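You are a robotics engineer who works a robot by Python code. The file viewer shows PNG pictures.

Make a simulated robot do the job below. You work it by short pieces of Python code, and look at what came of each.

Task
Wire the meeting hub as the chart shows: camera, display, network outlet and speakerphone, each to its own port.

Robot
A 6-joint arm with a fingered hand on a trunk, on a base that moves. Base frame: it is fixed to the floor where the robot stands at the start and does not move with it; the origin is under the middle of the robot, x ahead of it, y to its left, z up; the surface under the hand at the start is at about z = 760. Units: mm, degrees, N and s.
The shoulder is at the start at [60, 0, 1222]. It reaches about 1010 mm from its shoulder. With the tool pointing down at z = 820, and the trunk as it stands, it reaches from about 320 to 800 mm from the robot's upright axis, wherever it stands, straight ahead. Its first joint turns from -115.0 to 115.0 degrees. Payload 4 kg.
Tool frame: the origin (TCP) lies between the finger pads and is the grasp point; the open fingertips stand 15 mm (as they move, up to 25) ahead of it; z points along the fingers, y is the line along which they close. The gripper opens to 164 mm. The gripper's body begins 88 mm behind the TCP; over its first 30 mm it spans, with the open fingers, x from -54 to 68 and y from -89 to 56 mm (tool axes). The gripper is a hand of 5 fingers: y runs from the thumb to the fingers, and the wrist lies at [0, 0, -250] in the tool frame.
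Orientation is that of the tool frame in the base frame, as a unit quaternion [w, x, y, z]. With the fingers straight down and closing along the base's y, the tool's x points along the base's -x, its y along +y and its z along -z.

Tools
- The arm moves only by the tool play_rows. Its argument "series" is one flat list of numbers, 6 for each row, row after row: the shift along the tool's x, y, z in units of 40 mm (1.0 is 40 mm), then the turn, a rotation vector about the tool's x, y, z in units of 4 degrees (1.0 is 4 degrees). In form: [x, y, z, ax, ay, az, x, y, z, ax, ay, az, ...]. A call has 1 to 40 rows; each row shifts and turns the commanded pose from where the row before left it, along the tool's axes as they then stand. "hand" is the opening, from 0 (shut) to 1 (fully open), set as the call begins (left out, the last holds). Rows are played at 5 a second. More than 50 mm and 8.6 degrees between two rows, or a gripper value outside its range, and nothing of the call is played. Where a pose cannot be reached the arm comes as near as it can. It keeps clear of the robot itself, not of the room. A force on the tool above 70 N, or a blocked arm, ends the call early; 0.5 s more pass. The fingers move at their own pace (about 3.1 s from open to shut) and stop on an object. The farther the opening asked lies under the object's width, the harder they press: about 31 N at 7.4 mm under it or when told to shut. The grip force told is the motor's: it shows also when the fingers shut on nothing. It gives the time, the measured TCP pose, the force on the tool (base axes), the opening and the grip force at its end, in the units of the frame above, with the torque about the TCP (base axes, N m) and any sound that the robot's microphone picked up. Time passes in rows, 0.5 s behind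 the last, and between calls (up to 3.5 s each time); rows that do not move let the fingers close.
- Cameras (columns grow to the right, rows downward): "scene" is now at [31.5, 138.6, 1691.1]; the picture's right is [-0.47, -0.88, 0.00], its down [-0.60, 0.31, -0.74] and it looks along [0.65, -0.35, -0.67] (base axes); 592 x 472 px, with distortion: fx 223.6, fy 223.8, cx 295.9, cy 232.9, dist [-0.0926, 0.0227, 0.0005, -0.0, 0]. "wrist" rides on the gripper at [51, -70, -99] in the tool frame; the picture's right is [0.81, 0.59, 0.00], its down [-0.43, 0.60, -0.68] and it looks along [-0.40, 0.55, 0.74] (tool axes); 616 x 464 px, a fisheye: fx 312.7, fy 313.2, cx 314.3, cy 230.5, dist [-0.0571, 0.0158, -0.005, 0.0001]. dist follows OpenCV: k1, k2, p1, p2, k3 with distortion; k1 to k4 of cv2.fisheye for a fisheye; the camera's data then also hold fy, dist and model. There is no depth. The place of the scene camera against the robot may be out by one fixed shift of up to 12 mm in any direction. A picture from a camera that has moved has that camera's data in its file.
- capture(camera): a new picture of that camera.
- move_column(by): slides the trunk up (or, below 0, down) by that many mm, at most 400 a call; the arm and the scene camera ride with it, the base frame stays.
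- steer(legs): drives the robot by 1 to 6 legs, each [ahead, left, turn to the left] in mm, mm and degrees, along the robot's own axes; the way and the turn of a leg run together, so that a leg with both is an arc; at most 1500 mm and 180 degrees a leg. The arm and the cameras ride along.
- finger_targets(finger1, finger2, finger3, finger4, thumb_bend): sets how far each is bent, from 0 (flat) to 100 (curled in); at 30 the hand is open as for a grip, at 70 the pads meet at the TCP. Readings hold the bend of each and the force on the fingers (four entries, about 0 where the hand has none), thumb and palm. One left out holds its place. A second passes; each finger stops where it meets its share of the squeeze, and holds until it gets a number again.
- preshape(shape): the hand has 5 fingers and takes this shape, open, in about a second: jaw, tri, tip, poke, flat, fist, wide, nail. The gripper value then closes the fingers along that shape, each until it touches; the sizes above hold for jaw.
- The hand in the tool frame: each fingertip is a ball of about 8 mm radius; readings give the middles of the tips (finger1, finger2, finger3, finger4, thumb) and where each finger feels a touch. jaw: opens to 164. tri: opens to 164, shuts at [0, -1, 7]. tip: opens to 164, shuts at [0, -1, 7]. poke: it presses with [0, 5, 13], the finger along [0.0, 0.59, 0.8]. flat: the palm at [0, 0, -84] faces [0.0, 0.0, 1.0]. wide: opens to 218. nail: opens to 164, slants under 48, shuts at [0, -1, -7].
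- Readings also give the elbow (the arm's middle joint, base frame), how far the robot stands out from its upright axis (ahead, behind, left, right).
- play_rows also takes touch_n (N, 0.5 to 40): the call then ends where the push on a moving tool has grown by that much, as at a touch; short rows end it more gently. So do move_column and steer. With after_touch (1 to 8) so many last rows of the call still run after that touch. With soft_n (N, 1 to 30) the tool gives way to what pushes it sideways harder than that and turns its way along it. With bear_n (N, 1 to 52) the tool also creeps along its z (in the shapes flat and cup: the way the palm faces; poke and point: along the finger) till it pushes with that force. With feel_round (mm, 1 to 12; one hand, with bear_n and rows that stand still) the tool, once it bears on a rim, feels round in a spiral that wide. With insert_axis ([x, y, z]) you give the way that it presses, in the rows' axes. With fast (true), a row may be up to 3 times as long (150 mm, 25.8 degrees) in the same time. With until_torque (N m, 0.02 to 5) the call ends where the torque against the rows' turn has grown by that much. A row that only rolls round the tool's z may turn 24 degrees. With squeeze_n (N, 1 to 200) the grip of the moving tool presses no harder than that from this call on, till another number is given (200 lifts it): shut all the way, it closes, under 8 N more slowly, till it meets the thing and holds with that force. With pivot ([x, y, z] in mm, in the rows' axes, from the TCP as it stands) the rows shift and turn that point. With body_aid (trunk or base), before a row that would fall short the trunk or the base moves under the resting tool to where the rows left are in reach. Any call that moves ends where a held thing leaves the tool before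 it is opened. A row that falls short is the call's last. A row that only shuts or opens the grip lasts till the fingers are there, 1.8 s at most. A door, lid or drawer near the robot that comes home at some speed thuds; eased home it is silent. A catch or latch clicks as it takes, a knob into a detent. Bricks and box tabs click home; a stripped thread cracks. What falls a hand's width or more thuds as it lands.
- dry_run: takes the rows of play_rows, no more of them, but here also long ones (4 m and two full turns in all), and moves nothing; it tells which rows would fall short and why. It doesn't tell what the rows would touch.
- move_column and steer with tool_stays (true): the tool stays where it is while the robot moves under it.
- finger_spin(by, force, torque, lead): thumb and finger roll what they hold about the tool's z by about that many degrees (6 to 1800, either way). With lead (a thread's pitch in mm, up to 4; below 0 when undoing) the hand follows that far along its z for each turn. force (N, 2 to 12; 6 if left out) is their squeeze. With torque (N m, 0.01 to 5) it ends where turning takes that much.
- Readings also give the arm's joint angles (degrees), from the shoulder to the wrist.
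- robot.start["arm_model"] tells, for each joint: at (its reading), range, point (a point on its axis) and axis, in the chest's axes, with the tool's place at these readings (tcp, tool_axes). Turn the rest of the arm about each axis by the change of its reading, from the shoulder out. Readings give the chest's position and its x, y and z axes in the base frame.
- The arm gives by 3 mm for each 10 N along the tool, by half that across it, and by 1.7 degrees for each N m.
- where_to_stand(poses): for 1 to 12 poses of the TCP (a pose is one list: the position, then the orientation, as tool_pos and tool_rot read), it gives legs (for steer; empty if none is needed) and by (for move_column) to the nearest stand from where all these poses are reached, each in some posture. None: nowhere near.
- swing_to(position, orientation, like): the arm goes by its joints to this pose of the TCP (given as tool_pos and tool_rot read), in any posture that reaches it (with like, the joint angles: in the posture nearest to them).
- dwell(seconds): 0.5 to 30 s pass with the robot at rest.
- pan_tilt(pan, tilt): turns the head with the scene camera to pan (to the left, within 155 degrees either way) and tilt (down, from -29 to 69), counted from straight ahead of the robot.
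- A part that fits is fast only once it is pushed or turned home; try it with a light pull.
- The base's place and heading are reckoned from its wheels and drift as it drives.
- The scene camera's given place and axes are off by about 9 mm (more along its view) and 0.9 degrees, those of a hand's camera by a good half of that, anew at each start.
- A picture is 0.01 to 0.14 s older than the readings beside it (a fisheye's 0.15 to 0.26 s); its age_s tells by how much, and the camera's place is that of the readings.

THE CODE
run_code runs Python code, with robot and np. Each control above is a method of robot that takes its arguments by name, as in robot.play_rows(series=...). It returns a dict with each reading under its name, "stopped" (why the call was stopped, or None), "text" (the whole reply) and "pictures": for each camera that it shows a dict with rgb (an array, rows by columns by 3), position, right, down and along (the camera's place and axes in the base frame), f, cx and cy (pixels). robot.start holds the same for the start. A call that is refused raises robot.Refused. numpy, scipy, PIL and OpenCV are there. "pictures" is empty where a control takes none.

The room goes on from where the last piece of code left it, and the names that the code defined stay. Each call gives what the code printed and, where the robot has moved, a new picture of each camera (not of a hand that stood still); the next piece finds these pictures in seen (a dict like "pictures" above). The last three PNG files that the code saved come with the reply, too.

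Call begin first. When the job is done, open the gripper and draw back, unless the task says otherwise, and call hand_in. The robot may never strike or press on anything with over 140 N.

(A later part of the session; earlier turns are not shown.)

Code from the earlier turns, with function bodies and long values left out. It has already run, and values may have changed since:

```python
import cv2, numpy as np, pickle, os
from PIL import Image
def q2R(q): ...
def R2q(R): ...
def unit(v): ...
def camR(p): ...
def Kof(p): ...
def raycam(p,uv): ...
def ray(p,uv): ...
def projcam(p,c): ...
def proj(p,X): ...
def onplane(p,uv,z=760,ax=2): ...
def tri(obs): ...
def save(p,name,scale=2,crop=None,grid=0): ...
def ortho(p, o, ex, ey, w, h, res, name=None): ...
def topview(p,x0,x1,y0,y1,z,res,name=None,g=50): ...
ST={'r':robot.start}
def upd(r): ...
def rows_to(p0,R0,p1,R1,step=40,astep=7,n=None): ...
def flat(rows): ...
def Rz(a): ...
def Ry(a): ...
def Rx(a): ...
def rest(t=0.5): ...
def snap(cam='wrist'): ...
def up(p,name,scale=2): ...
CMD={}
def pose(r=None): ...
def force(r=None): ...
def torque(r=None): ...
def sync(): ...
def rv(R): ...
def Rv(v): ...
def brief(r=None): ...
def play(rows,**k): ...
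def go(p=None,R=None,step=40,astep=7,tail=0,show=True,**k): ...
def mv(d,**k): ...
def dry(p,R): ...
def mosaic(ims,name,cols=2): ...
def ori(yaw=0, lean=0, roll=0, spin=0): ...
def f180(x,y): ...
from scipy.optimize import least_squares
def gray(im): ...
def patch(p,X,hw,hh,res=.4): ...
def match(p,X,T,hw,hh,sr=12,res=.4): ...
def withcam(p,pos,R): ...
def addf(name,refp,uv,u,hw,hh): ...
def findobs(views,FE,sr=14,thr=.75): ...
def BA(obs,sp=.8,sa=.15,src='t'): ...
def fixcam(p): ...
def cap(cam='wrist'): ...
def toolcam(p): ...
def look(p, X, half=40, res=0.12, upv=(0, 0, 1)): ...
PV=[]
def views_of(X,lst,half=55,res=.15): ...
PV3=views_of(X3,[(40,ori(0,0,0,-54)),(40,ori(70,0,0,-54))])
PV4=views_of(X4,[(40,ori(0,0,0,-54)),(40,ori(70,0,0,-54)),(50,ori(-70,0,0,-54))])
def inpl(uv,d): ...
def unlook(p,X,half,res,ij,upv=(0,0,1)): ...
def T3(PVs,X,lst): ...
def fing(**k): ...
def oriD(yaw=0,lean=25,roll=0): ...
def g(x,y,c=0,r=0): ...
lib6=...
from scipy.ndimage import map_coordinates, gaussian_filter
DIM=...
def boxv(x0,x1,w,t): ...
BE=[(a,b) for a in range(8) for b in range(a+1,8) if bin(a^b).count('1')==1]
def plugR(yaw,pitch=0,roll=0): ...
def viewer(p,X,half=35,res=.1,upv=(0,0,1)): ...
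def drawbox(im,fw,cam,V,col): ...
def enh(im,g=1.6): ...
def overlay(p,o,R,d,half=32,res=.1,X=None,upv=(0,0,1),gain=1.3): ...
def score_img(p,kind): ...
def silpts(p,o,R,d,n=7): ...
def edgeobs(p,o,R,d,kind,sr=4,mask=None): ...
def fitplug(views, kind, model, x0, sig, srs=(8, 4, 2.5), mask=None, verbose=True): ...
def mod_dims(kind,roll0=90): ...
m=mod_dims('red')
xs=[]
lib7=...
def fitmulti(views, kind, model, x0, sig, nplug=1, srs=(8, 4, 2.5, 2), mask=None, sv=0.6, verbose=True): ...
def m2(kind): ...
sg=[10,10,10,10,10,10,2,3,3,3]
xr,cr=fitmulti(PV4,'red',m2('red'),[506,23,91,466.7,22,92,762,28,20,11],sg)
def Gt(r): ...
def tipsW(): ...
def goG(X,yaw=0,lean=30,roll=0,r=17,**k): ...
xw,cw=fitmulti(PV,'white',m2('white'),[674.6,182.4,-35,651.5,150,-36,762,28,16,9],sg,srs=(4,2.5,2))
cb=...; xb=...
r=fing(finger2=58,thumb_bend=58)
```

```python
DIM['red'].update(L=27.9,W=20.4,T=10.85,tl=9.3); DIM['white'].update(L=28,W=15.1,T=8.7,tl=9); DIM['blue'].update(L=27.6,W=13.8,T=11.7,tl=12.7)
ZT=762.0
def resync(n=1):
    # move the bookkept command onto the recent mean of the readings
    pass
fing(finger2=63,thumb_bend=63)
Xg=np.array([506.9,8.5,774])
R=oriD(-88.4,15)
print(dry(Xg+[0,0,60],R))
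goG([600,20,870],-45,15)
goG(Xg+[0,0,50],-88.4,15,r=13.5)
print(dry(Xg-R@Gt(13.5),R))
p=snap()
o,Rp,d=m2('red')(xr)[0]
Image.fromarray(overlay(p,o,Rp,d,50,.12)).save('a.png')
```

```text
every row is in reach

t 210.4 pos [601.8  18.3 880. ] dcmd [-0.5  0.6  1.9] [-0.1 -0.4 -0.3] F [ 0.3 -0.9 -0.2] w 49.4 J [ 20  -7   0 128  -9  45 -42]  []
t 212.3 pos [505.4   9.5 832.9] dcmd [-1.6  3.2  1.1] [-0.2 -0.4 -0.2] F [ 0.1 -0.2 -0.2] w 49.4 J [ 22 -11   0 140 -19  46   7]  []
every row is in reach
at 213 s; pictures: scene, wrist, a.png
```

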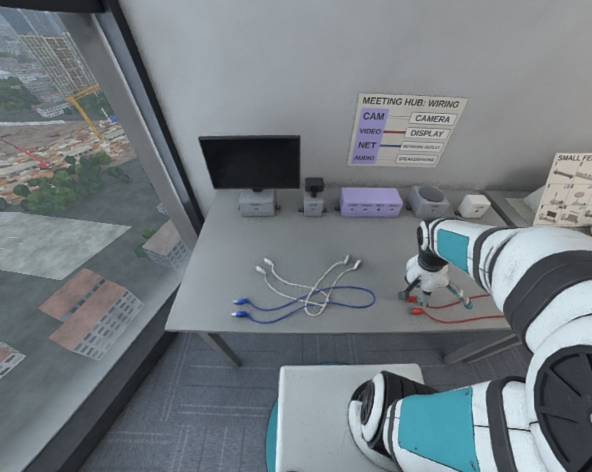

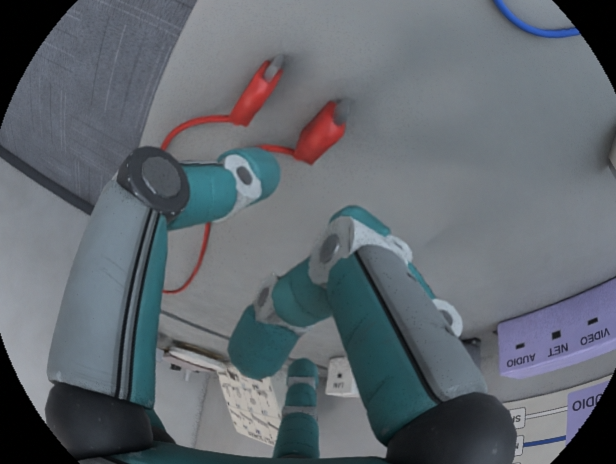

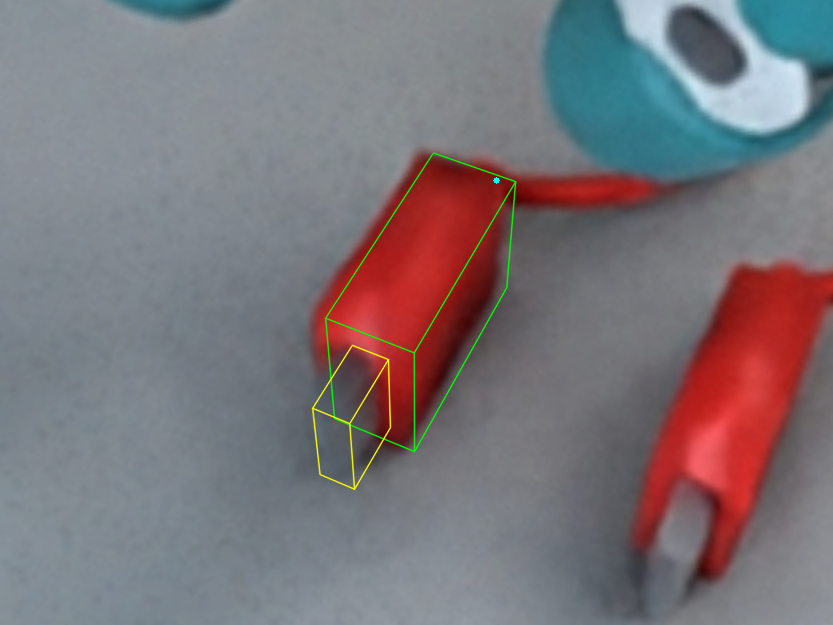

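```python
lib8=r'''
def snap(cam='wrist',t=.5):
    rest(t); sync(); return cap(cam)
def fitlying(p,kind,x,y,yaw,stand=True,srs=(8,4,2.5,2),mask=None,sz=.4):
    views=p if isinstance(p,list) else [p]
    d=DIM[kind]; h=d['W']/2 if stand else d['T']/2
    m=lambda q:[(np.array([q[0],q[1],q[3]+h]),plugR(q[2],0,90 if stand else 0),d)]
    q,c=fitmulti(views,kind,m,[x,y,yaw,ZT],[10,10,10,sz],srs=srs,mask=mask,sv=.01 if len(views)==1 else .6,verbose=False)
    print(kind,'front centre',q[:2].round(1),'yaw',q[2].round(1),'table',q[3].round(1))
    return m(q)[0],q,c
def fstate():
    r=ST['r']; t=np.array(r['fingertips']); print('tips',t[1],t[4],'gap',(np.linalg.norm(t[1]-t[4])-16).round(1),'bend',r['bend'],'ff',r['finger forces'],'gf',r['gripper_force'],{k:v for k,v in r.items() if 'touch' in k})
def pinch(b=70.5):
    fing(finger2=b,thumb_bend=b); rest(1); fstate()
'''
open('lib8.py','w').write(lib8); exec(lib8)
p=snap()
(o,Rp,d),q,_=fitlying(p,'red',506.5,23.4,91.6)
Xg=o+Rp@[-14,0,0]; Xg[2]=774
goG(Xg,q[2]-180,15,r=14,step=10,touch_n=3)
pinch()
p=cap(); print(ST['r']['text'])
```

```text
red front centre [507.7  24.2] yaw 91.7 table 762.0
t 215.9 pos [508.9   7.9 780.1] dcmd [ 0.7  0.1 -1.8] [ 0.3  0.1 -0.2] F [ 0.2 -0.6  0.2] w 49.4 J [ 22  -4   0 142 -22  38  11]  []
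tips [ 5.2 10.4  9.4] [  0.7 -10.3   7.6] gap 5.3 bend [100.0, 66.0, 1.0, 3.0, 70.0] ff [0.0, 6.3, 0.0, 0.0, 6.2, 0.0] gf 6.5 {'touch': [None, [3.7, 5.0, 9.8], None, None, [1.2, -5.0, 8.6]]}
time_s: 218.3
tool_pos: [497.2, -104.3, 780.9]
tool_rot: [0.095, 0.855, 0.502, -0.086]
ft_force: [0.3, 0.1, 1.3]
mean force: [0.09, 0.23, 1.94]
wrist_torque: [-0.01, -0.06, -0.01]
grip_width: 46.4
gripper_force: 6.5
shape: fingers
bend: [100.0, 66.0, 1.0, 3.0, 70.0]
finger forces: [0.0, 6.3, 0.0, 0.0, 6.2, 0.0]
fingertips: [[-19.8, 7.8, -46.6], [5.2, 10.4, 9.4], [-69.3, 94.7, -10.7], [-110.9, -35.8, -11.6], [0.7, -10.3, 7.6]]
touch: [-, [3.7, 5.0, 9.8], -, -, [1.2, -5.0, 8.6]]
joint angles: [21.8, -3.6, 0.0, 141.5, -22.1, 38.3, 11.3]
elbow: [265.2, 130.6, 1294.5]
trunk travel left (down, up): [-470.0, 520.0]
robot x, y, heading: [191.3, 157.0, -13.0]
stands out: [441.0, 336.0, 311.0, 308.0]
chest position: [192.1, 152.6, 942.0]
chest axes: [[0.9741, -0.2261, -0.0003], [0.2261, 0.9741, -0.0006], [0.0005, 0.0005, 1.0]]
head pan, tilt: [-0.1, 48.0]
at 218 s; pictures: scene, wrist
```

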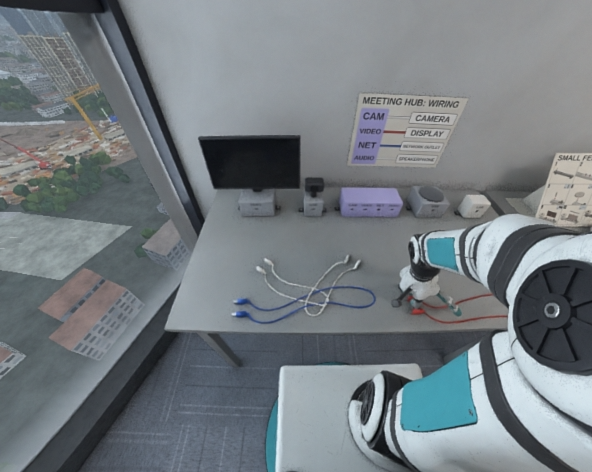

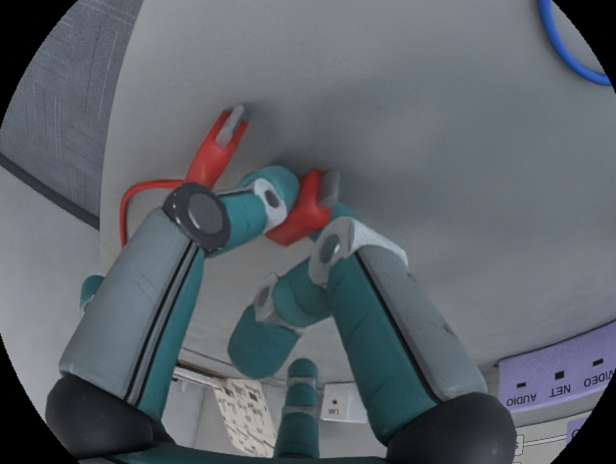

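```python
def drawtips(im,fw,p):
    tp,tR=p['tp'],p['tR']
    for t in np.array(p['read']['fingertips'])[[1,4]]:
        X=tp+tR@t; a=unit(X-p['position']); e=unit(np.cross(a,[0,0,1.])); q=fw([X,X+8*e])
        cv2.circle(im,(int(q[0,0]),int(q[0,1])),int(np.linalg.norm(q[1]-q[0])),(255,0,255),1)
im=overlay(p,o,Rp,d,35,.07); _,fw,_=viewer(p,o+Rp@[-12,0,0],35,.07); drawtips(im,fw,p)
Image.fromarray(im).save('a.png'); print(tipsW())
```

```text
[[509.62  -0.21 831.37]
 [519.44   8.06 771.34]
 [579.18 -78.9  815.27]
 [442.25 -81.8  816.29]
 [498.3    9.96 772.6 ]]
at 218 s; pictures: a.png
```

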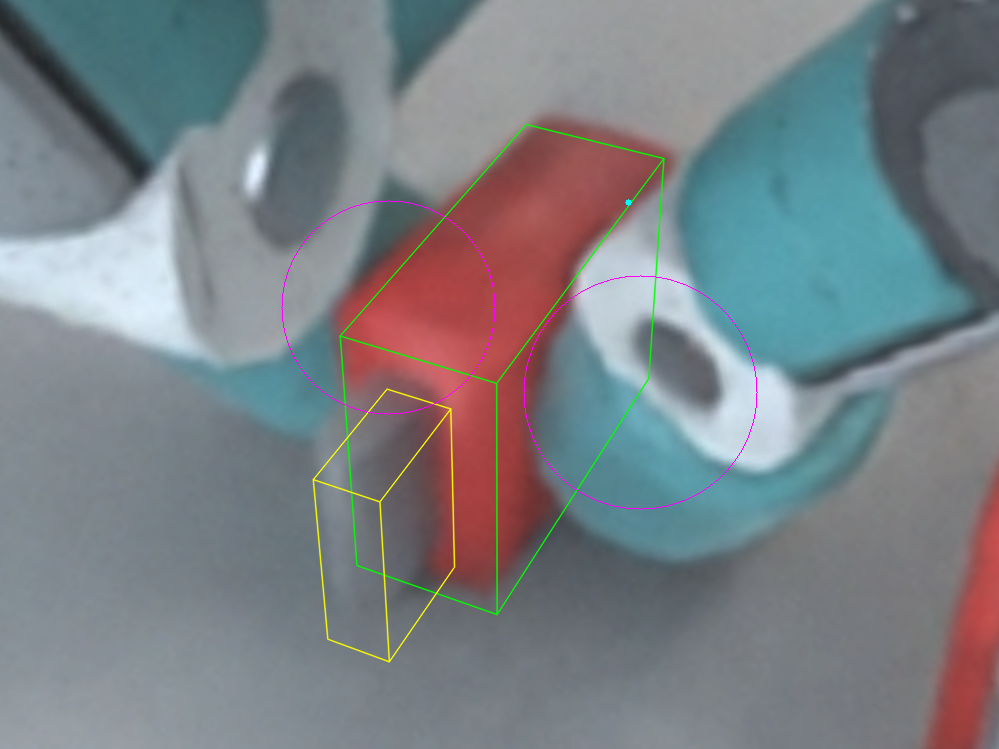

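```python
goG(Xg+[0,0,30],-88.3,15,r=14,step=8); fstate()
print(dry(np.array([720,40,815]),oriD(-175,10)))
goG([720,40,805],-175,10,r=14,step=15,astep=5); fstate()
p=snap()
```

```text
t 220.1 pos [508.    8.7 811.7] dcmd [-0.1  0.8 -0.2] [ 0.3  0.2 -0.1] F [-0.6 -0.1  0. ] w 40.8 J [ 22  -8   0 140 -20  43   8]  []
tips [ 6.9 15.6 11.6] [ 0.4 -3.4  4. ] gap 5.5 bend [100.0, 63.0, 1.0, 3.0, 71.0] ff [0.0, 8.1, 0.0, 0.0, 8.1, 0.0] gf 8.4 {'touch': [None, [5.1, 10.6, 8.5], None, None, [1.8, 0.3, 7.1]]}
every row is in reach

t 224.2 pos [716.7  38.3 810.2] dcmd [-0.3 -1.4 -2.4] [0.1 0.1 0. ] F [ 0.7  0.4 -1.1] w 40.6 J [15 28  0 93 -4 68 89]  []
tips [ 6.9 15.6 11.6] [ 0.4 -3.4  4. ] gap 5.5 bend [100.0, 63.0, 1.0, 3.0, 72.0] ff [0.0, 8.2, 0.0, 0.0, 8.1, 0.0] gf 7.9 {'touch': [None, [5.7, 10.3, 8.0], None, None, [1.3, 1.1, 6.1]]}
at 225 s; pictures: scene, wrist
```

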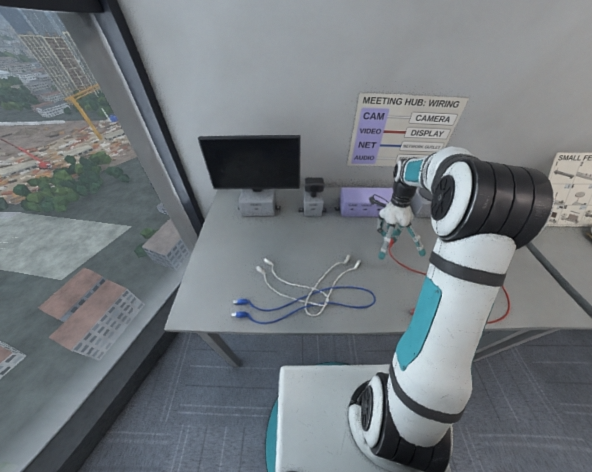

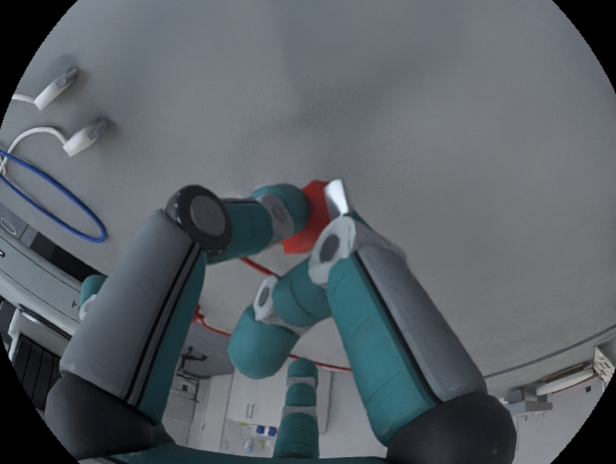

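```python
Xc=p['tp']+p['tR']@Gt(14)
im,fw,_=viewer(p,Xc,40,.07); drawtips(im,fw,p); Image.fromarray(im).save('a.png')
ps=cap('scene'); save(ps,'b.png',6,(340,170,500,340))
```

```text
at 225 s; pictures: a.png, b.png
```

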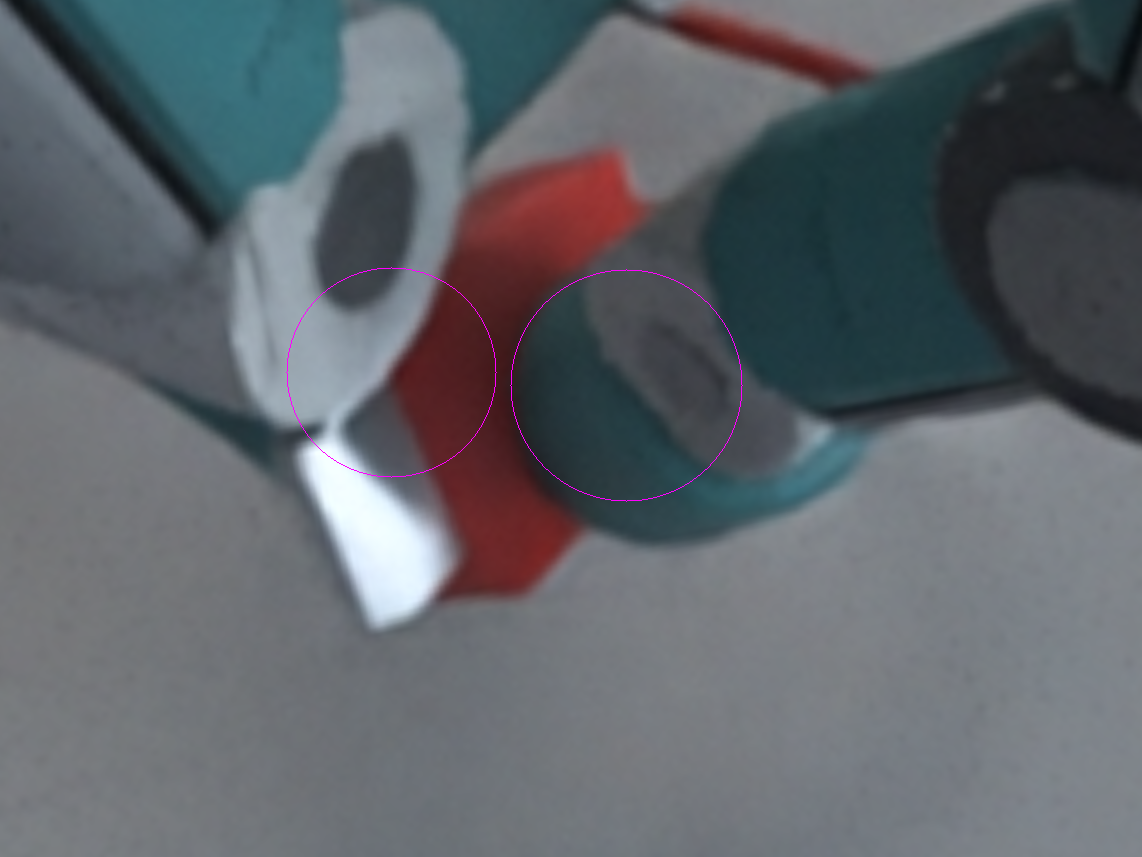

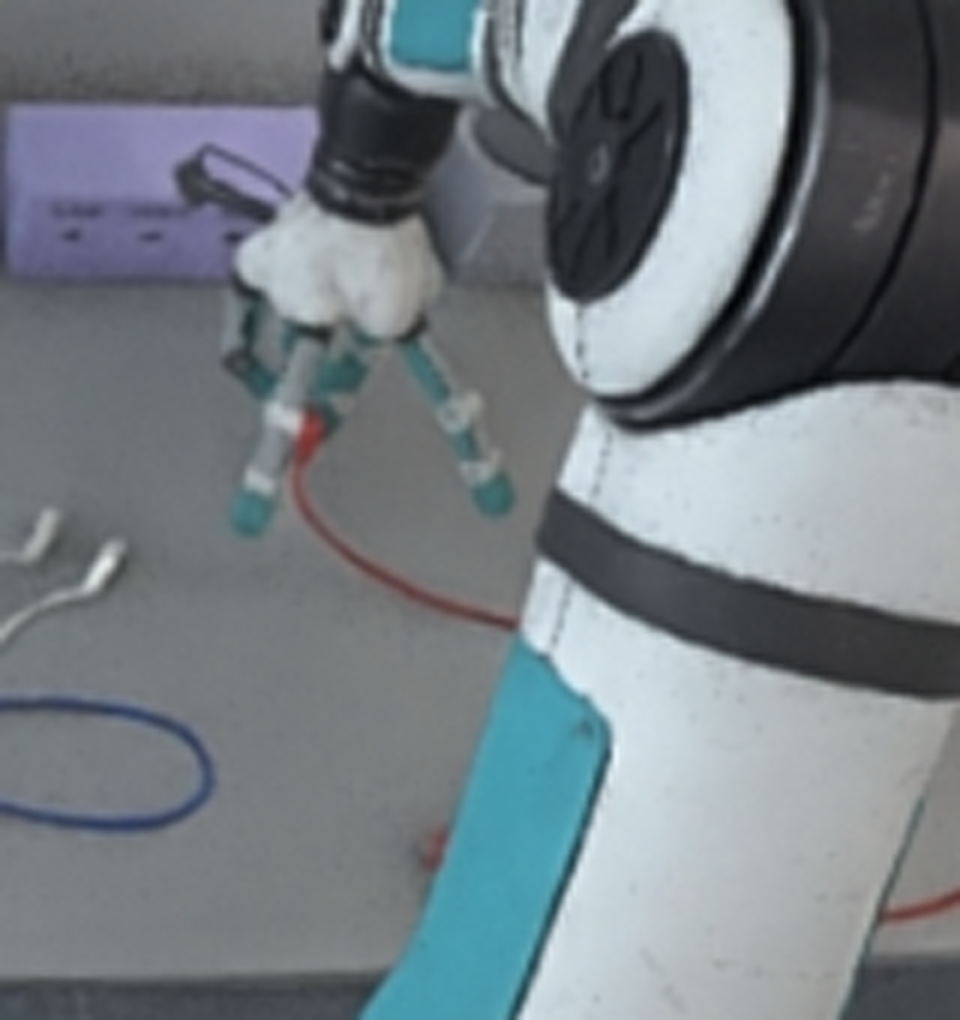

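```python
mv([0,0,-22],step=8)
ims=[]
for th,f2 in [(69,70.5),(68,70.5),(67,70.5),(67,74),(67,80)]:
    fing(thumb_bend=th,finger2=f2); rest(2); print(th,f2,end=' '); fstate(); p=cap()
    Xc=p['tp']+p['tR']@Gt(14); im,fw,_=viewer(p,Xc,35,.12); drawtips(im,fw,p); ims.append(im)
mosaic(ims,'a.png',3)
```

```text
t 225.8 pos [718.6  38.8 787.8] dcmd [ 1.5  0.  -0.7] [ 0.   0.1 -0. ] F [ 0.2 -1.1  0. ] w 40.8 J [15 30  0 94 -4 66 89]  []
69 70.5 tips [12.5 14.7 12.1] [ 0.1 -2.8  4.7] gap 6.7 bend [100.0, 63.0, 1.0, 3.0, 72.0] ff [0.0, 4.9, 0.0, 0.0, 4.9, 0.0] gf 4.8 {'touch': [None, [9.3, 9.8, 8.4], None, None, [3.8, -1.2, 7.4]]}
68 70.5 tips [ 1.7 15.2  8.6] [ 0.6 -7.7  4.2] gap 7.3 bend [100.0, 67.0, 1.0, 3.0, 68.0] ff [0.1, 6.9, 0.0, 0.0, 6.7, 0.0] gf 6.8 {'touch': [None, [1.1, 9.2, 8.5], None, None, [1.2, -1.9, 6.2]]}
67 70.5 tips [-5.   9.2  4. ] [  0.4 -10.7   2.8] gap 4.7 bend [100.0, 72.0, 1.0, 3.0, 67.0] ff [0.0, 3.7, 0.1, 0.1, 3.1, 0.0] gf 3.6 {'touch': [None, [-3.5, 4.9, 11.8], None, None, [-0.7, -5.1, 8.5]]}
67 74 tips [-10.3  -3.3  -3.8] [  0.  -13.6   4.6] gap 0.8 bend [100.0, 78.0, 1.0, 3.0, 69.0] ff [0.1, 0.1, 0.0, 0.1, 0.0, 0.1] gf 0.1 {}
67 80 tips [-6.  -6.7 -8.8] [ -0.2 -12.4   6.2] gap 1.1 bend [100.0, 80.0, 1.0, 3.0, 69.0] ff [0.0, 0.0, 0.1, 0.0, 0.0, 0.0] gf 0.0 {}
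at 243 s; pictures: scene, wrist, a.png
```

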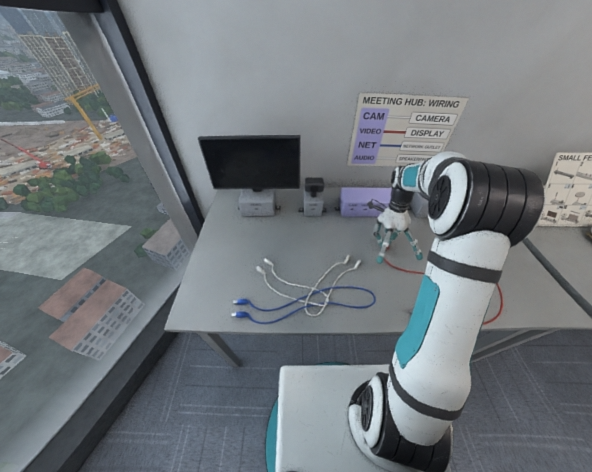

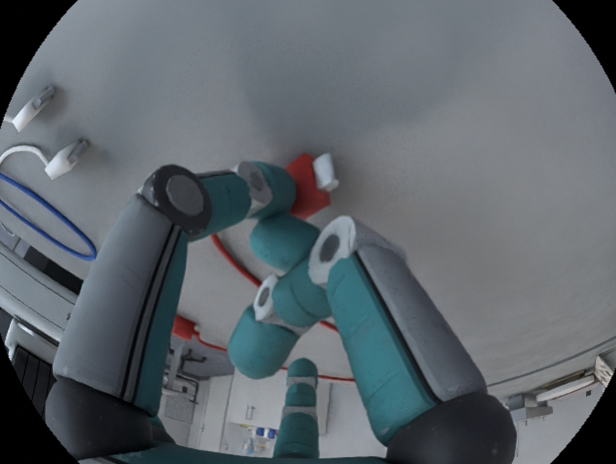

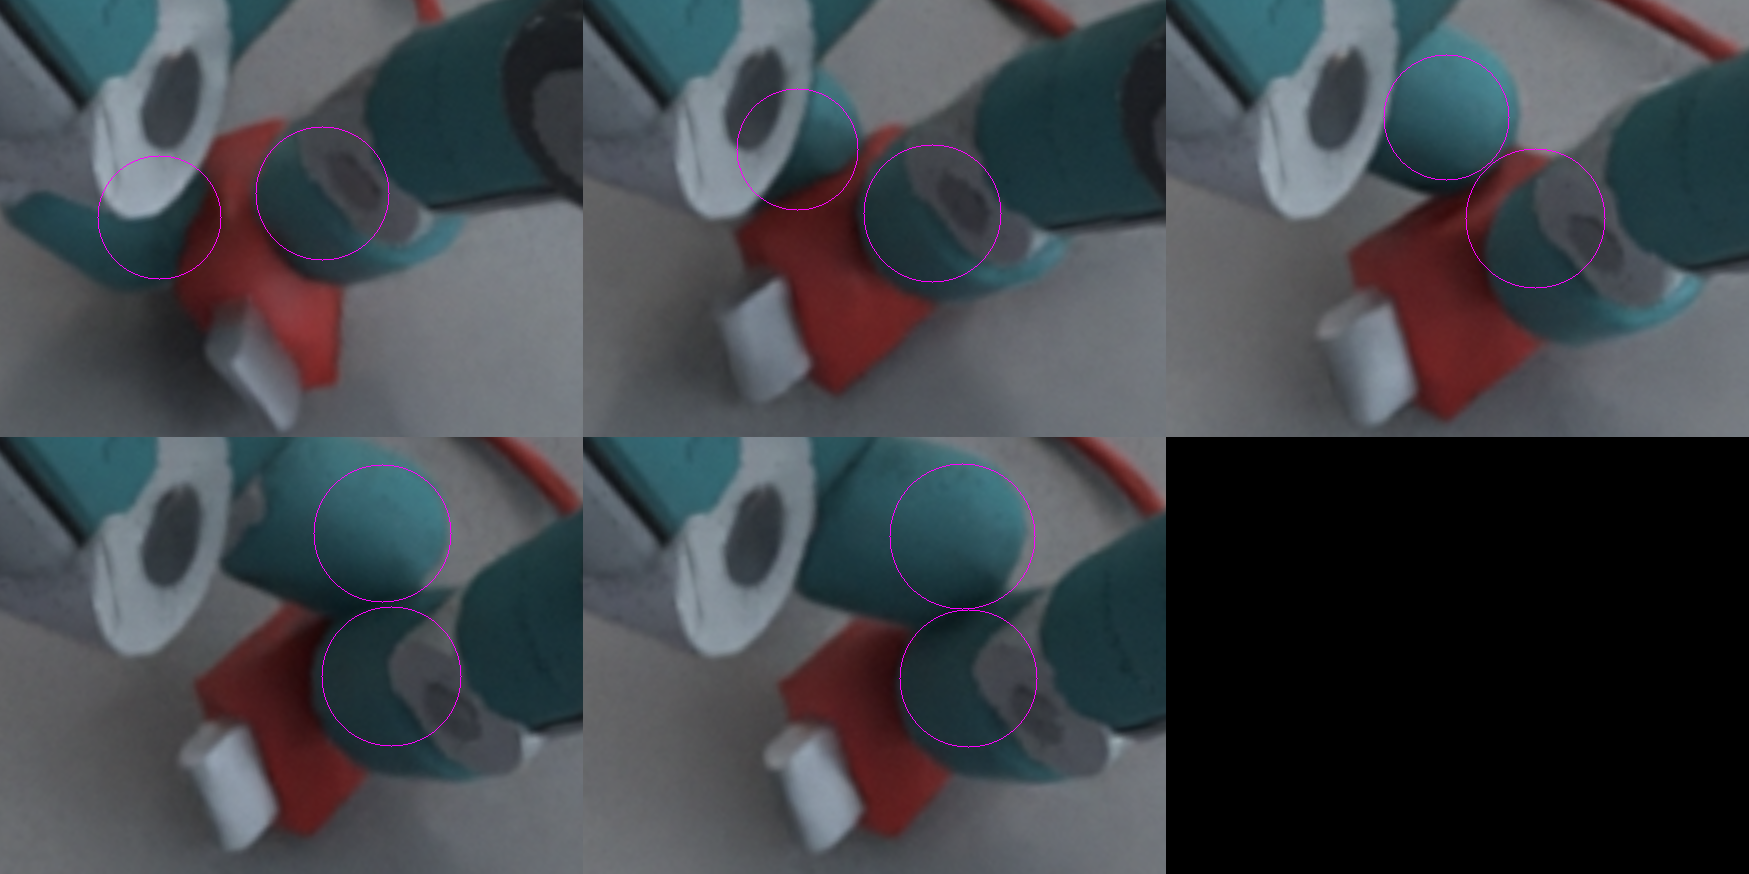

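```python
mv([0,0,60],step=10)
fing(finger2=0,thumb_bend=50); rest(2)
fing(finger1=58,finger4=58); rest(2)
fing(thumb_bend=100); r=rest(3); print(r['fingertips'],r['bend'])
lib9=r'''
def oriB(yaw=0,lean=30,roll=0): return ori(yaw,lean,roll,-90)
def Gt(r): return np.array([0,-0.309*r,7.])
def goG(X,yaw=0,lean=30,roll=0,r=15,**k):
    R=oriB(yaw,lean,roll); return go(np.array(X,float)-R@Gt(r),R,**k)
def dryG(X,yaw=0,lean=30,roll=0,r=15):
    R=oriB(yaw,lean,roll); return dry(np.array(X,float)-R@Gt(r),R)
def fstate():
    r=ST['r']; t=np.array(r['fingertips']); print('tips',t[0],t[3],'sep',(np.linalg.norm(t[0]-t[3])).round(1),'bend',r['bend'],'ff',r['finger forces'],'touch',r.get('touch'))
def pinch(b=70,t=1.5):
    fing(finger1=b,finger4=b); rest(t); fstate()
def drawtips(im,fw,p):
    tp,tR=p['tp'],p['tR']
    for t in np.array(p['read']['fingertips'])[[0,3]]:
        X=tp+tR@t; a=unit(X-p['position']); e=unit(np.cross(a,[0,0,1.])); q=fw([X,X+8*e])
        cv2.circle(im,(int(q[0,0]),int(q[0,1])),int(np.linalg.norm(q[1]-q[0])),(255,0,255),1)
'''
open('lib9.py','w').write(lib9); exec(lib9)
goG([720,40,850],-50,15)
goG([720,40,815],0,25)
p=snap(); Image.fromarray(look(p,[725,40,767],60,.12)).save('a.png')
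```

```text
t 244.5 pos [716.7  39.2 849. ] dcmd [-0.3  0.4  0.5] [ 0.1 -0.  -0. ] F [-0.2  0.1 -0.3] w 44.5 J [15 25  0 91 -3 73 89]  []
[[32.6, -10.3, 6.5], [68.9, 95.1, -10.6], [-69.3, 94.7, -10.7], [-33.3, -11.2, 6.8], [-0.4, 28.5, -33.3]] [57.0, 0.0, 1.0, 57.0, 100.0]
t 257.3 pos [720.8  39.3 858.6] dcmd [-0.9  1.3  0.6] [-0.2  0.1 -0.3] F [ 0.8 -0.  -0.7] w 50.1 J [ 12  12   0 110 -13  47  45]  []
t 259.3 pos [719.9  40.9 824.2] dcmd [-1.3  0.9  0.9] [ 0.2  0.  -0.3] F [0.4 0.2 0.1] w 50.1 J [ 20   9   0 121  19  27 -35]  []
at 260 s; pictures: scene, wrist, a.png
```

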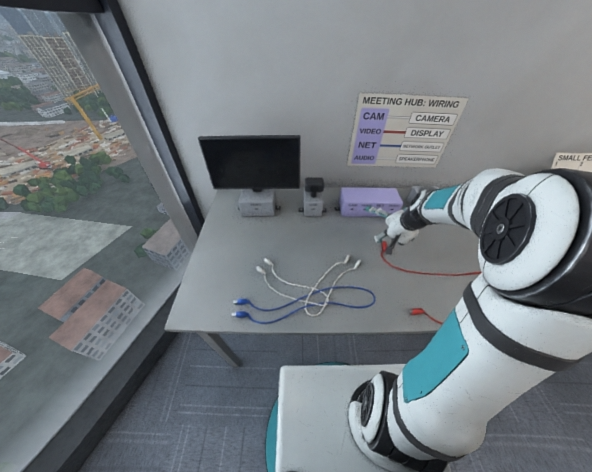

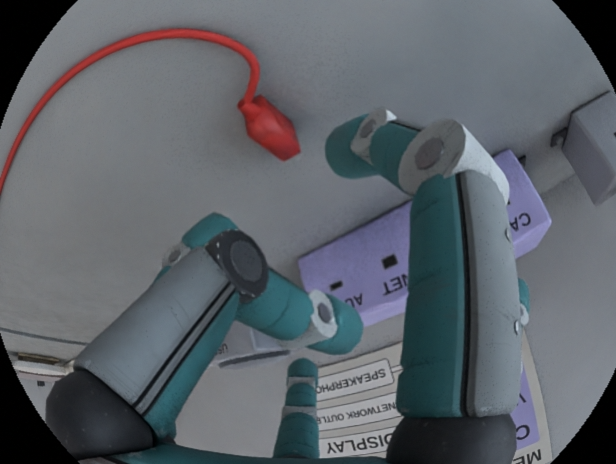

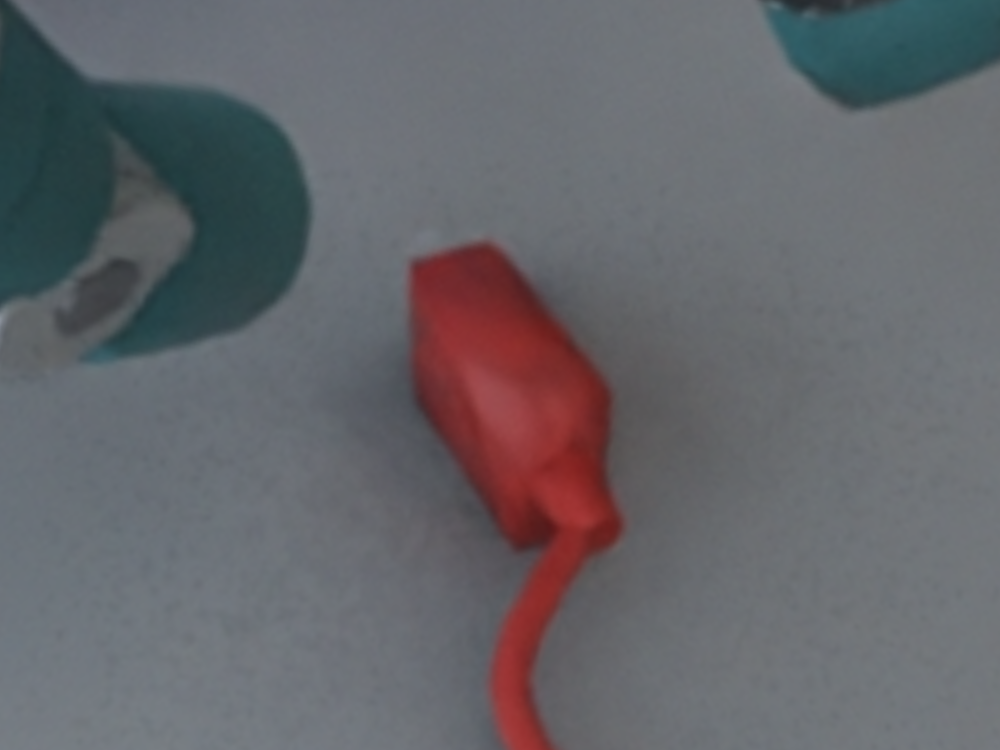

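```python
def pick_px(p,X,half,res,ij,z):
    return onplane(p,unlook(p,X,half,res,ij),z)[0]
a=pick_px(p,[725,40,767],60,.12,(452,252),ZT+20.4); b=pick_px(p,[725,40,767],60,.12,(585,525),ZT+10.2)
yaw=np.degrees(np.arctan2(*(a-b)[1::-1])); print(a,b,yaw)
(o,Rp,d),q,_=fitlying(p,'red',a[0],a[1],yaw)
Image.fromarray(overlay(p,o,Rp,d,40,.1)).save('a.png')
```

```text
[731.64  42.58 782.4 ] [697.3   45.39 772.2 ] -4.689058499740676
red front centre [732.1  42.6] yaw -3.1 table 761.9
at 260 s; pictures: a.png
```

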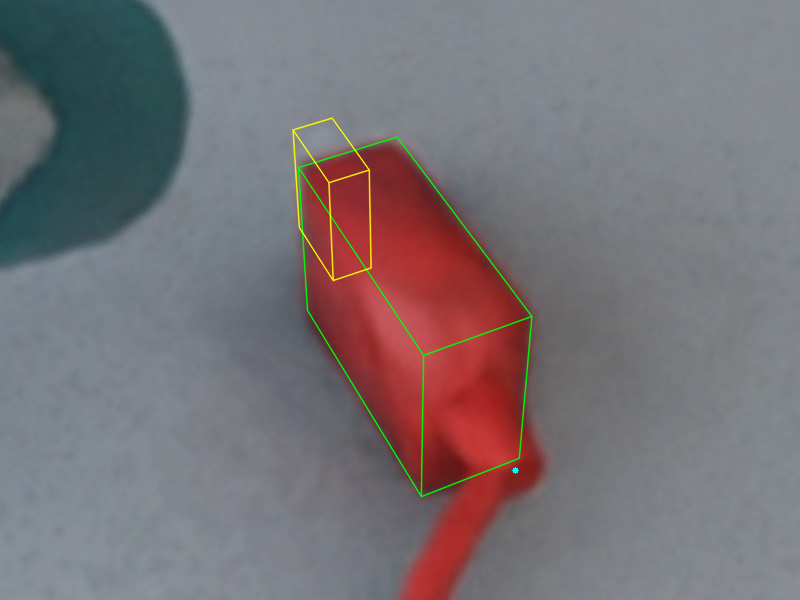

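```python
def topple(o,Rp,kind,side=1,lean=25,over=12,h=None,fback=14):
    # side=+1: the left finger pushes to the right
    d=DIM[kind]; yaw=np.degrees(np.arctan2(Rp[1,0],Rp[0,0])); l=Rz(yaw)[:,1]
    t=np.array(ST['r']['fingertips']); half=(t[0,0]-t[3,0])/2; r=half/.951
    c=o+Rp@[-fback,0,0]; c[2]=ZT+(h or d['W']-2)
    s0=c+l*side*(d['T']/2+8+4-half)
    goG(s0+[0,0,25],yaw,lean,r=r,show=False)
    goG(s0,yaw,lean,r=r,step=8,touch_n=2,show=False)
    goG(s0-l*side*(4+over),yaw,lean,r=r,step=2,touch_n=3)
    return yaw,c
topple(o,Rp,'red',1,over=15)
p=snap(); a1=look(p,[718,30,767],50,.15)
mv([0,0,35],step=10)
p=snap(); a2=look(p,[718,30,767],50,.15); mosaic([a1,a2],'a.png')
```

```text
t 264.1 pos [722.9   7.6 791.4] dcmd [-0.1 -0.9  0.1] [-0.3 -0.   0.4] F [ 0.5 -0.1  0.5] w 50.6 J [ 23  14   0 120  22  23 -39]  []
t 265.8 pos [723.    7.6 825.4] dcmd [ 0.1 -0.3 -1.1] [-0.2  0.1 -0.1] F [-0.2 -0.9 -0.5] w 50.6 J [ 23  11   0 119  18  28 -35]  []
at 266 s; pictures: scene, wrist, a.png
```

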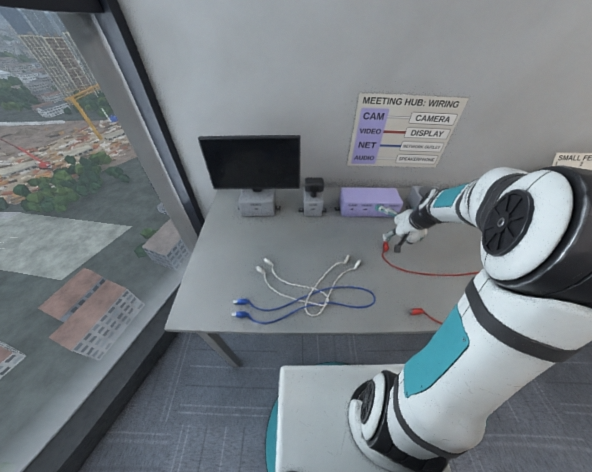

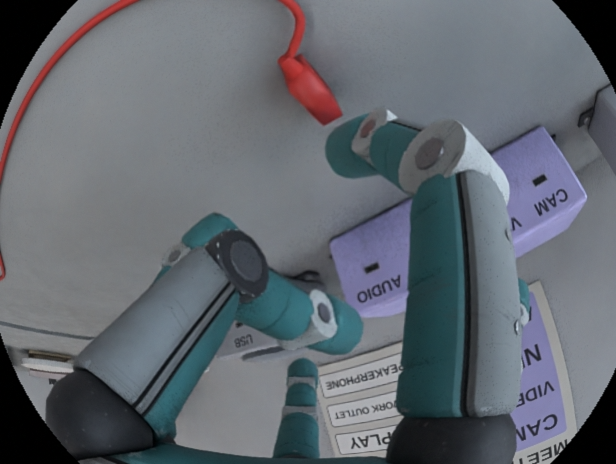

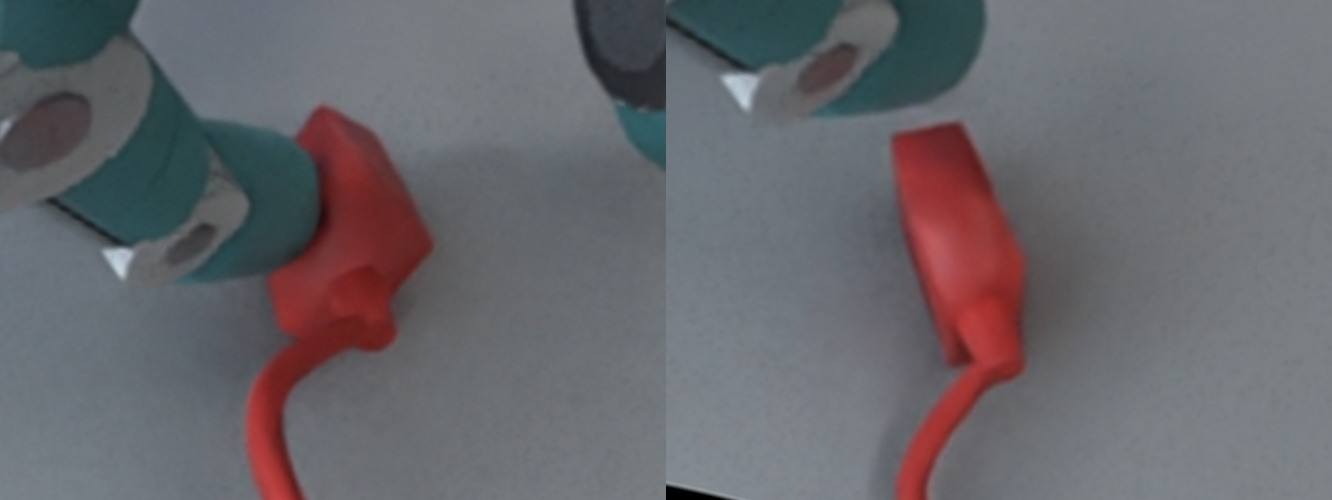

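```python
mv([0,0,15],step=10,show=False)
for b in (90,84,80,77,75,73,70):
    fing(thumb_bend=b); r=rest(1); print(b,r['fingertips'][4],r['bend'][4])
fing(thumb_bend=76); r=rest(1); print(r['fingertips'][4])
p=snap()
(o,Rp,d),q,_=fitlying(p,'red',732,38,-3)
Image.fromarray(overlay(p,o,Rp,d,40,.1)).save('a.png')
```

```text
90 [-0.9, 20.0, -19.5] 90.0
84 [0.4, 14.0, -10.4] 84.0
80 [0.9, 10.0, -5.7] 80.0
77 [-0.1, 4.2, -1.2] 78.0
75 [0.2, 0.8, 1.3] 75.0
73 [0.5, -2.5, 3.0] 73.0
70 [-0.2, -7.8, 6.4] 70.0
[0.6, 3.4, 0.1]
red front centre [733.2  36.3] yaw -5.6 table 761.6
at 283 s; pictures: scene, wrist, a.png
```

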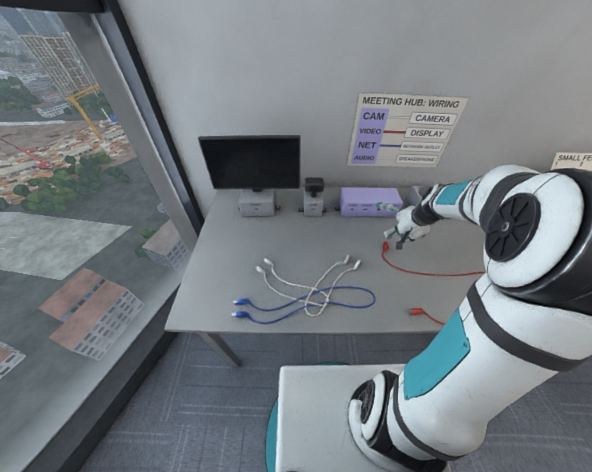

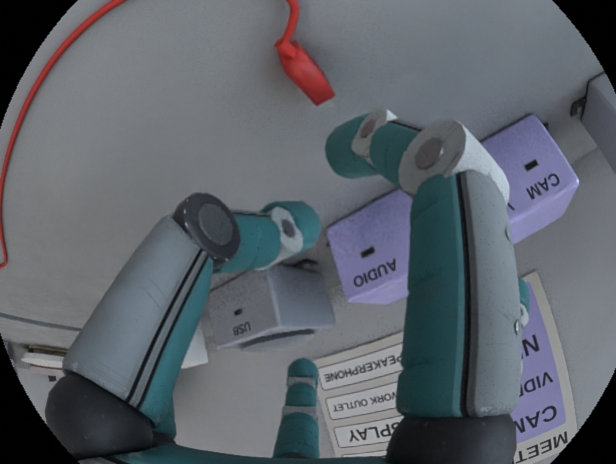

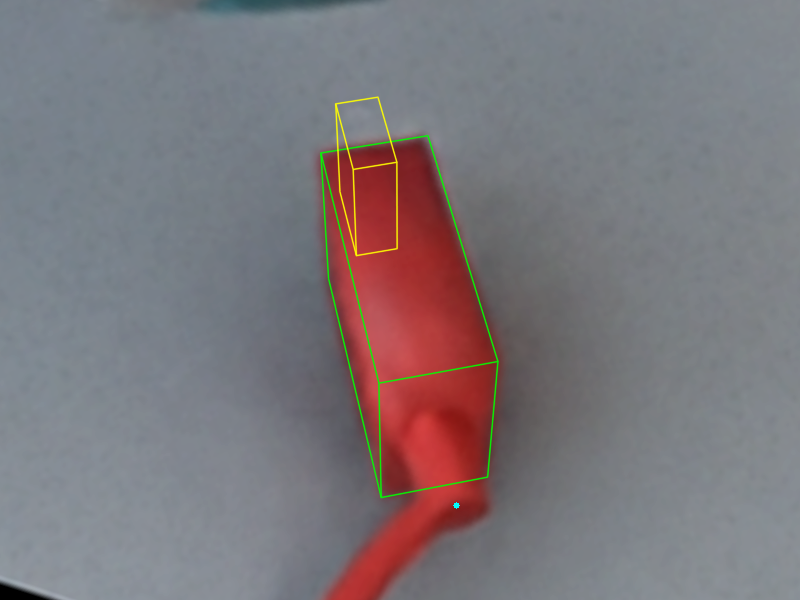

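```python
fing(thumb_bend=100); rest(2)
def path(pts,R,**k):
    rows=[]; p0=CMD['p'].copy(); R0=CMD['R']
    for q in pts:
        rows+=rows_to(p0,R0,q,R,40,7); p0=np.array(q,float); R0=R
    return play(rows,**k)
def rollflat(o,Rp,kind,side=1,lean=25,fi=0,s=None,rad=7,fback=14,extra=0,press=1.0):
    d=DIM[kind]; yaw=np.degrees(np.arctan2(Rp[1,0],Rp[0,0])); e=-side*Rz(yaw)[:,1]; R=oriB(yaw,lean)
    t=np.array(ST['r']['fingertips'])[fi]; T=d['T']; s=s or d['W']-4
    piv=o+Rp@[-fback,0,0]+e*T/2; piv[2]=ZT
    P=lambda x,h: piv+e*x+np.array([0,0,h])-R@t
    go(P(-T-rad-5,s+25),R,show=False); go(P(-T-rad-5,s),R,step=10,show=False)
    pts=[]
    for a in np.arange(0,90.1,7.5):
        c,sn=np.cos(np.radians(a)),np.sin(np.radians(a)); rr=T+rad-press*sn
        pts.append(P(-rr*c+s*sn+extra*a/90,rr*sn+s*c))
    r=path(pts,R,touch_n=6); brief(); fstate()
    return piv+e*d['W']/2,yaw
c,yaw=rollflat(o,Rp,'red',1,extra=2)
p=snap(); a1=look(p,c+[0,0,5],50,.15)
mv([0,0,4],step=1,show=False); mv([0,0,30],step=6)
p=snap(t=2); a2=look(p,c+[0,0,5],50,.15); mosaic([a1,a2],'a.png')
```

```text
t 290.4 pos [721.1 -17.8 791.8] dcmd [0.8 1.4 2.7] [-0.1  0.1 -0.3] F [0.1 0.1 1.5] w 49.2 J [ 26  15   0 119  22  24 -38]  []
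tips [32.9 -9.7  6.4] [-33.3 -11.2   6.8] sep 66.2 bend [57.0, 0.0, 1.0, 57.0, 100.0] ff [1.2, 0.0, 0.0, 0.0, 0.0, 0.0] touch [[30.5, -13.8, 14.5], None, None, None, None]
t 293.5 pos [720.2 -18.3 823.9] dcmd [-0.9  0.1 -2. ] [0.1 0.1 0.1] F [0.5 0.8 0.4] w 50.6 J [ 26  12   0 118  18  28 -35]  []
at 296 s; pictures: scene, wrist, a.png
```

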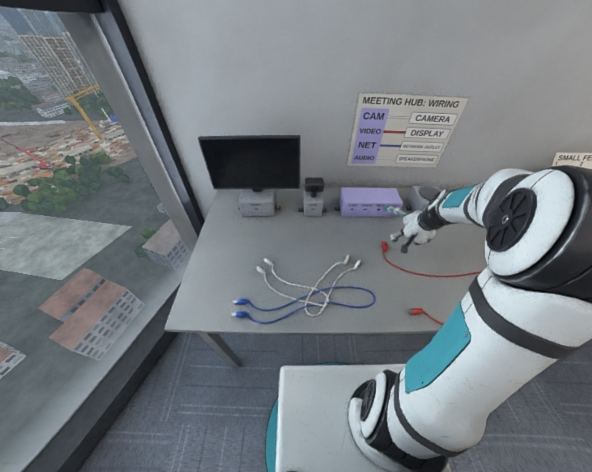

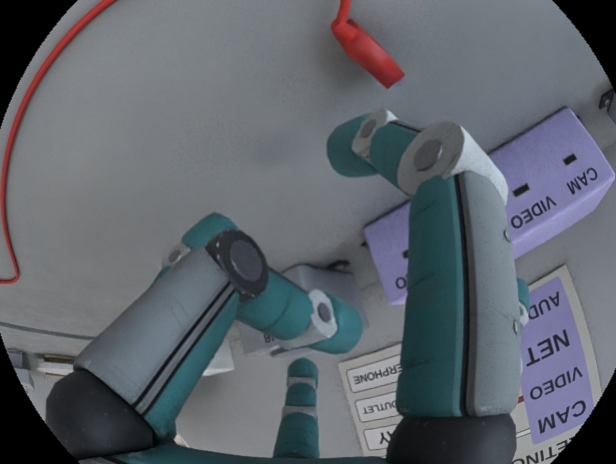

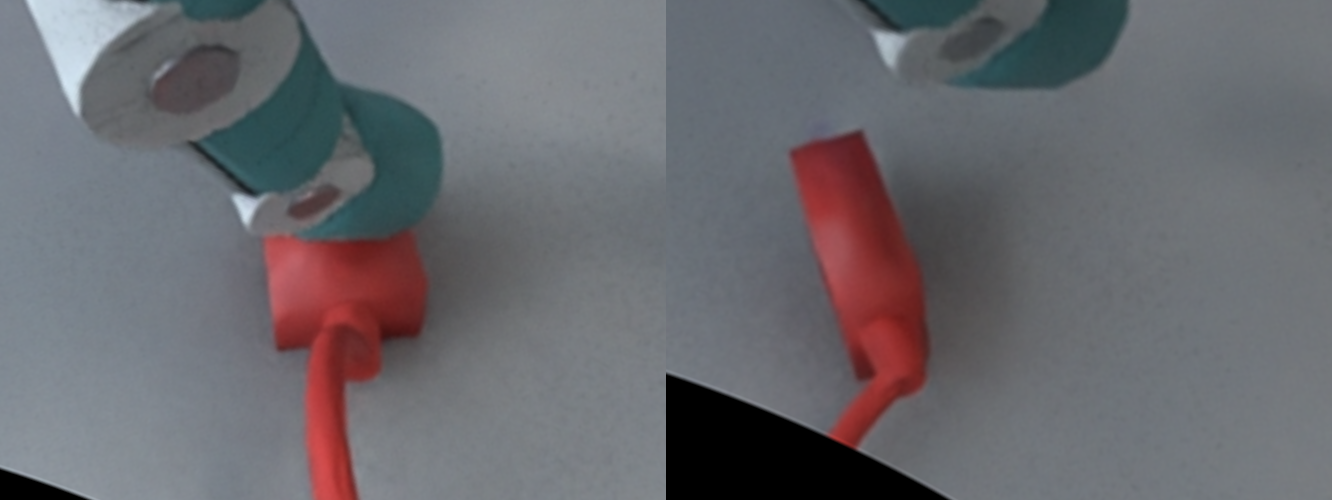

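```python
goG([715,35,815],0,25,show=False)
fing(thumb_bend=76,finger1=58,finger4=58); rest(2.5)
p=snap()
(o,Rp,d),q,_=fitlying(p,'red',733,38,-5)
a0=overlay(p,o,Rp,d,40,.12)
def throll(o,Rp,kind,side=1,lean=25,rad=8,fback=13.5,press=.7,extra=0,s0=None):
    d=DIM[kind]; yaw=np.degrees(np.arctan2(Rp[1,0],Rp[0,0])); e=-side*Rz(yaw)[:,1]; R=oriB(yaw,lean)
    t=np.array(ST['r']['fingertips'])[4].copy(); t[0]=0; T=d['T']; W=d['W']; s0=s0 or W+1
    piv=o+Rp@[-fback,0,0]+e*T/2; piv[2]=ZT
    P=lambda x,h: piv+e*x+np.array([0,0,h])-R@t
    go(P(-T-rad-3,s0+28),R,show=False); r=go(P(-T-rad-3,s0),R,step=6,show=False,touch_n=2.5)
    if r['stopped']: return None
    pts=[]
    for a in np.arange(0,90.1,7.5):
        c,sn=np.cos(np.radians(a)),np.sin(np.radians(a)); rr=T+rad-press*sn; s=s0+(W/2-s0)*a/90
        pts.append(P(-rr*c+s*sn+extra*a/90,rr*sn+s*c))
    r=path(pts,R,touch_n=6); rest(); brief(); fstate()
    return piv+e*W/2,yaw
c,yaw=throll(o,Rp,'red',-1,extra=1.5)
p=cap(); im,fw,_=viewer(p,c+[0,0,5],40,.12); drawtips(im,fw,p); mosaic([a0,im],'a.png'); print(tipsW()-c)
```

```text
red front centre [733.4  42.5] yaw 5.4 table 761.9
t 306.3 pos [717.8  58.  781.1] dcmd [ 2.  -0.1  2.4] [-0.1 -0.8 -0.1] F [ 0.7 -0.7  6. ] w 22.1 J [ 19  13   0 124  29  22 -50]  []
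tips [ 34.  -10.8   5.6] [-33.  -11.    6.4] sep 67.0 bend [57.0, 0.0, 1.0, 57.0, 76.0] ff [3.9, 0.0, 0.0, 2.3, 0.0, 0.1] touch [[30.7, -15.7, 15.0], None, None, [-29.2, -14.4, 15.9], None]
[[-11.04  34.31   9.25]
 [ 73.65  77.37  69.81]
 [ 85.95 -60.28  70.18]
 [ -4.72 -32.4    8.66]
 [  1.9    0.79  20.54]]
at 306 s; pictures: scene, wrist, a.png
```

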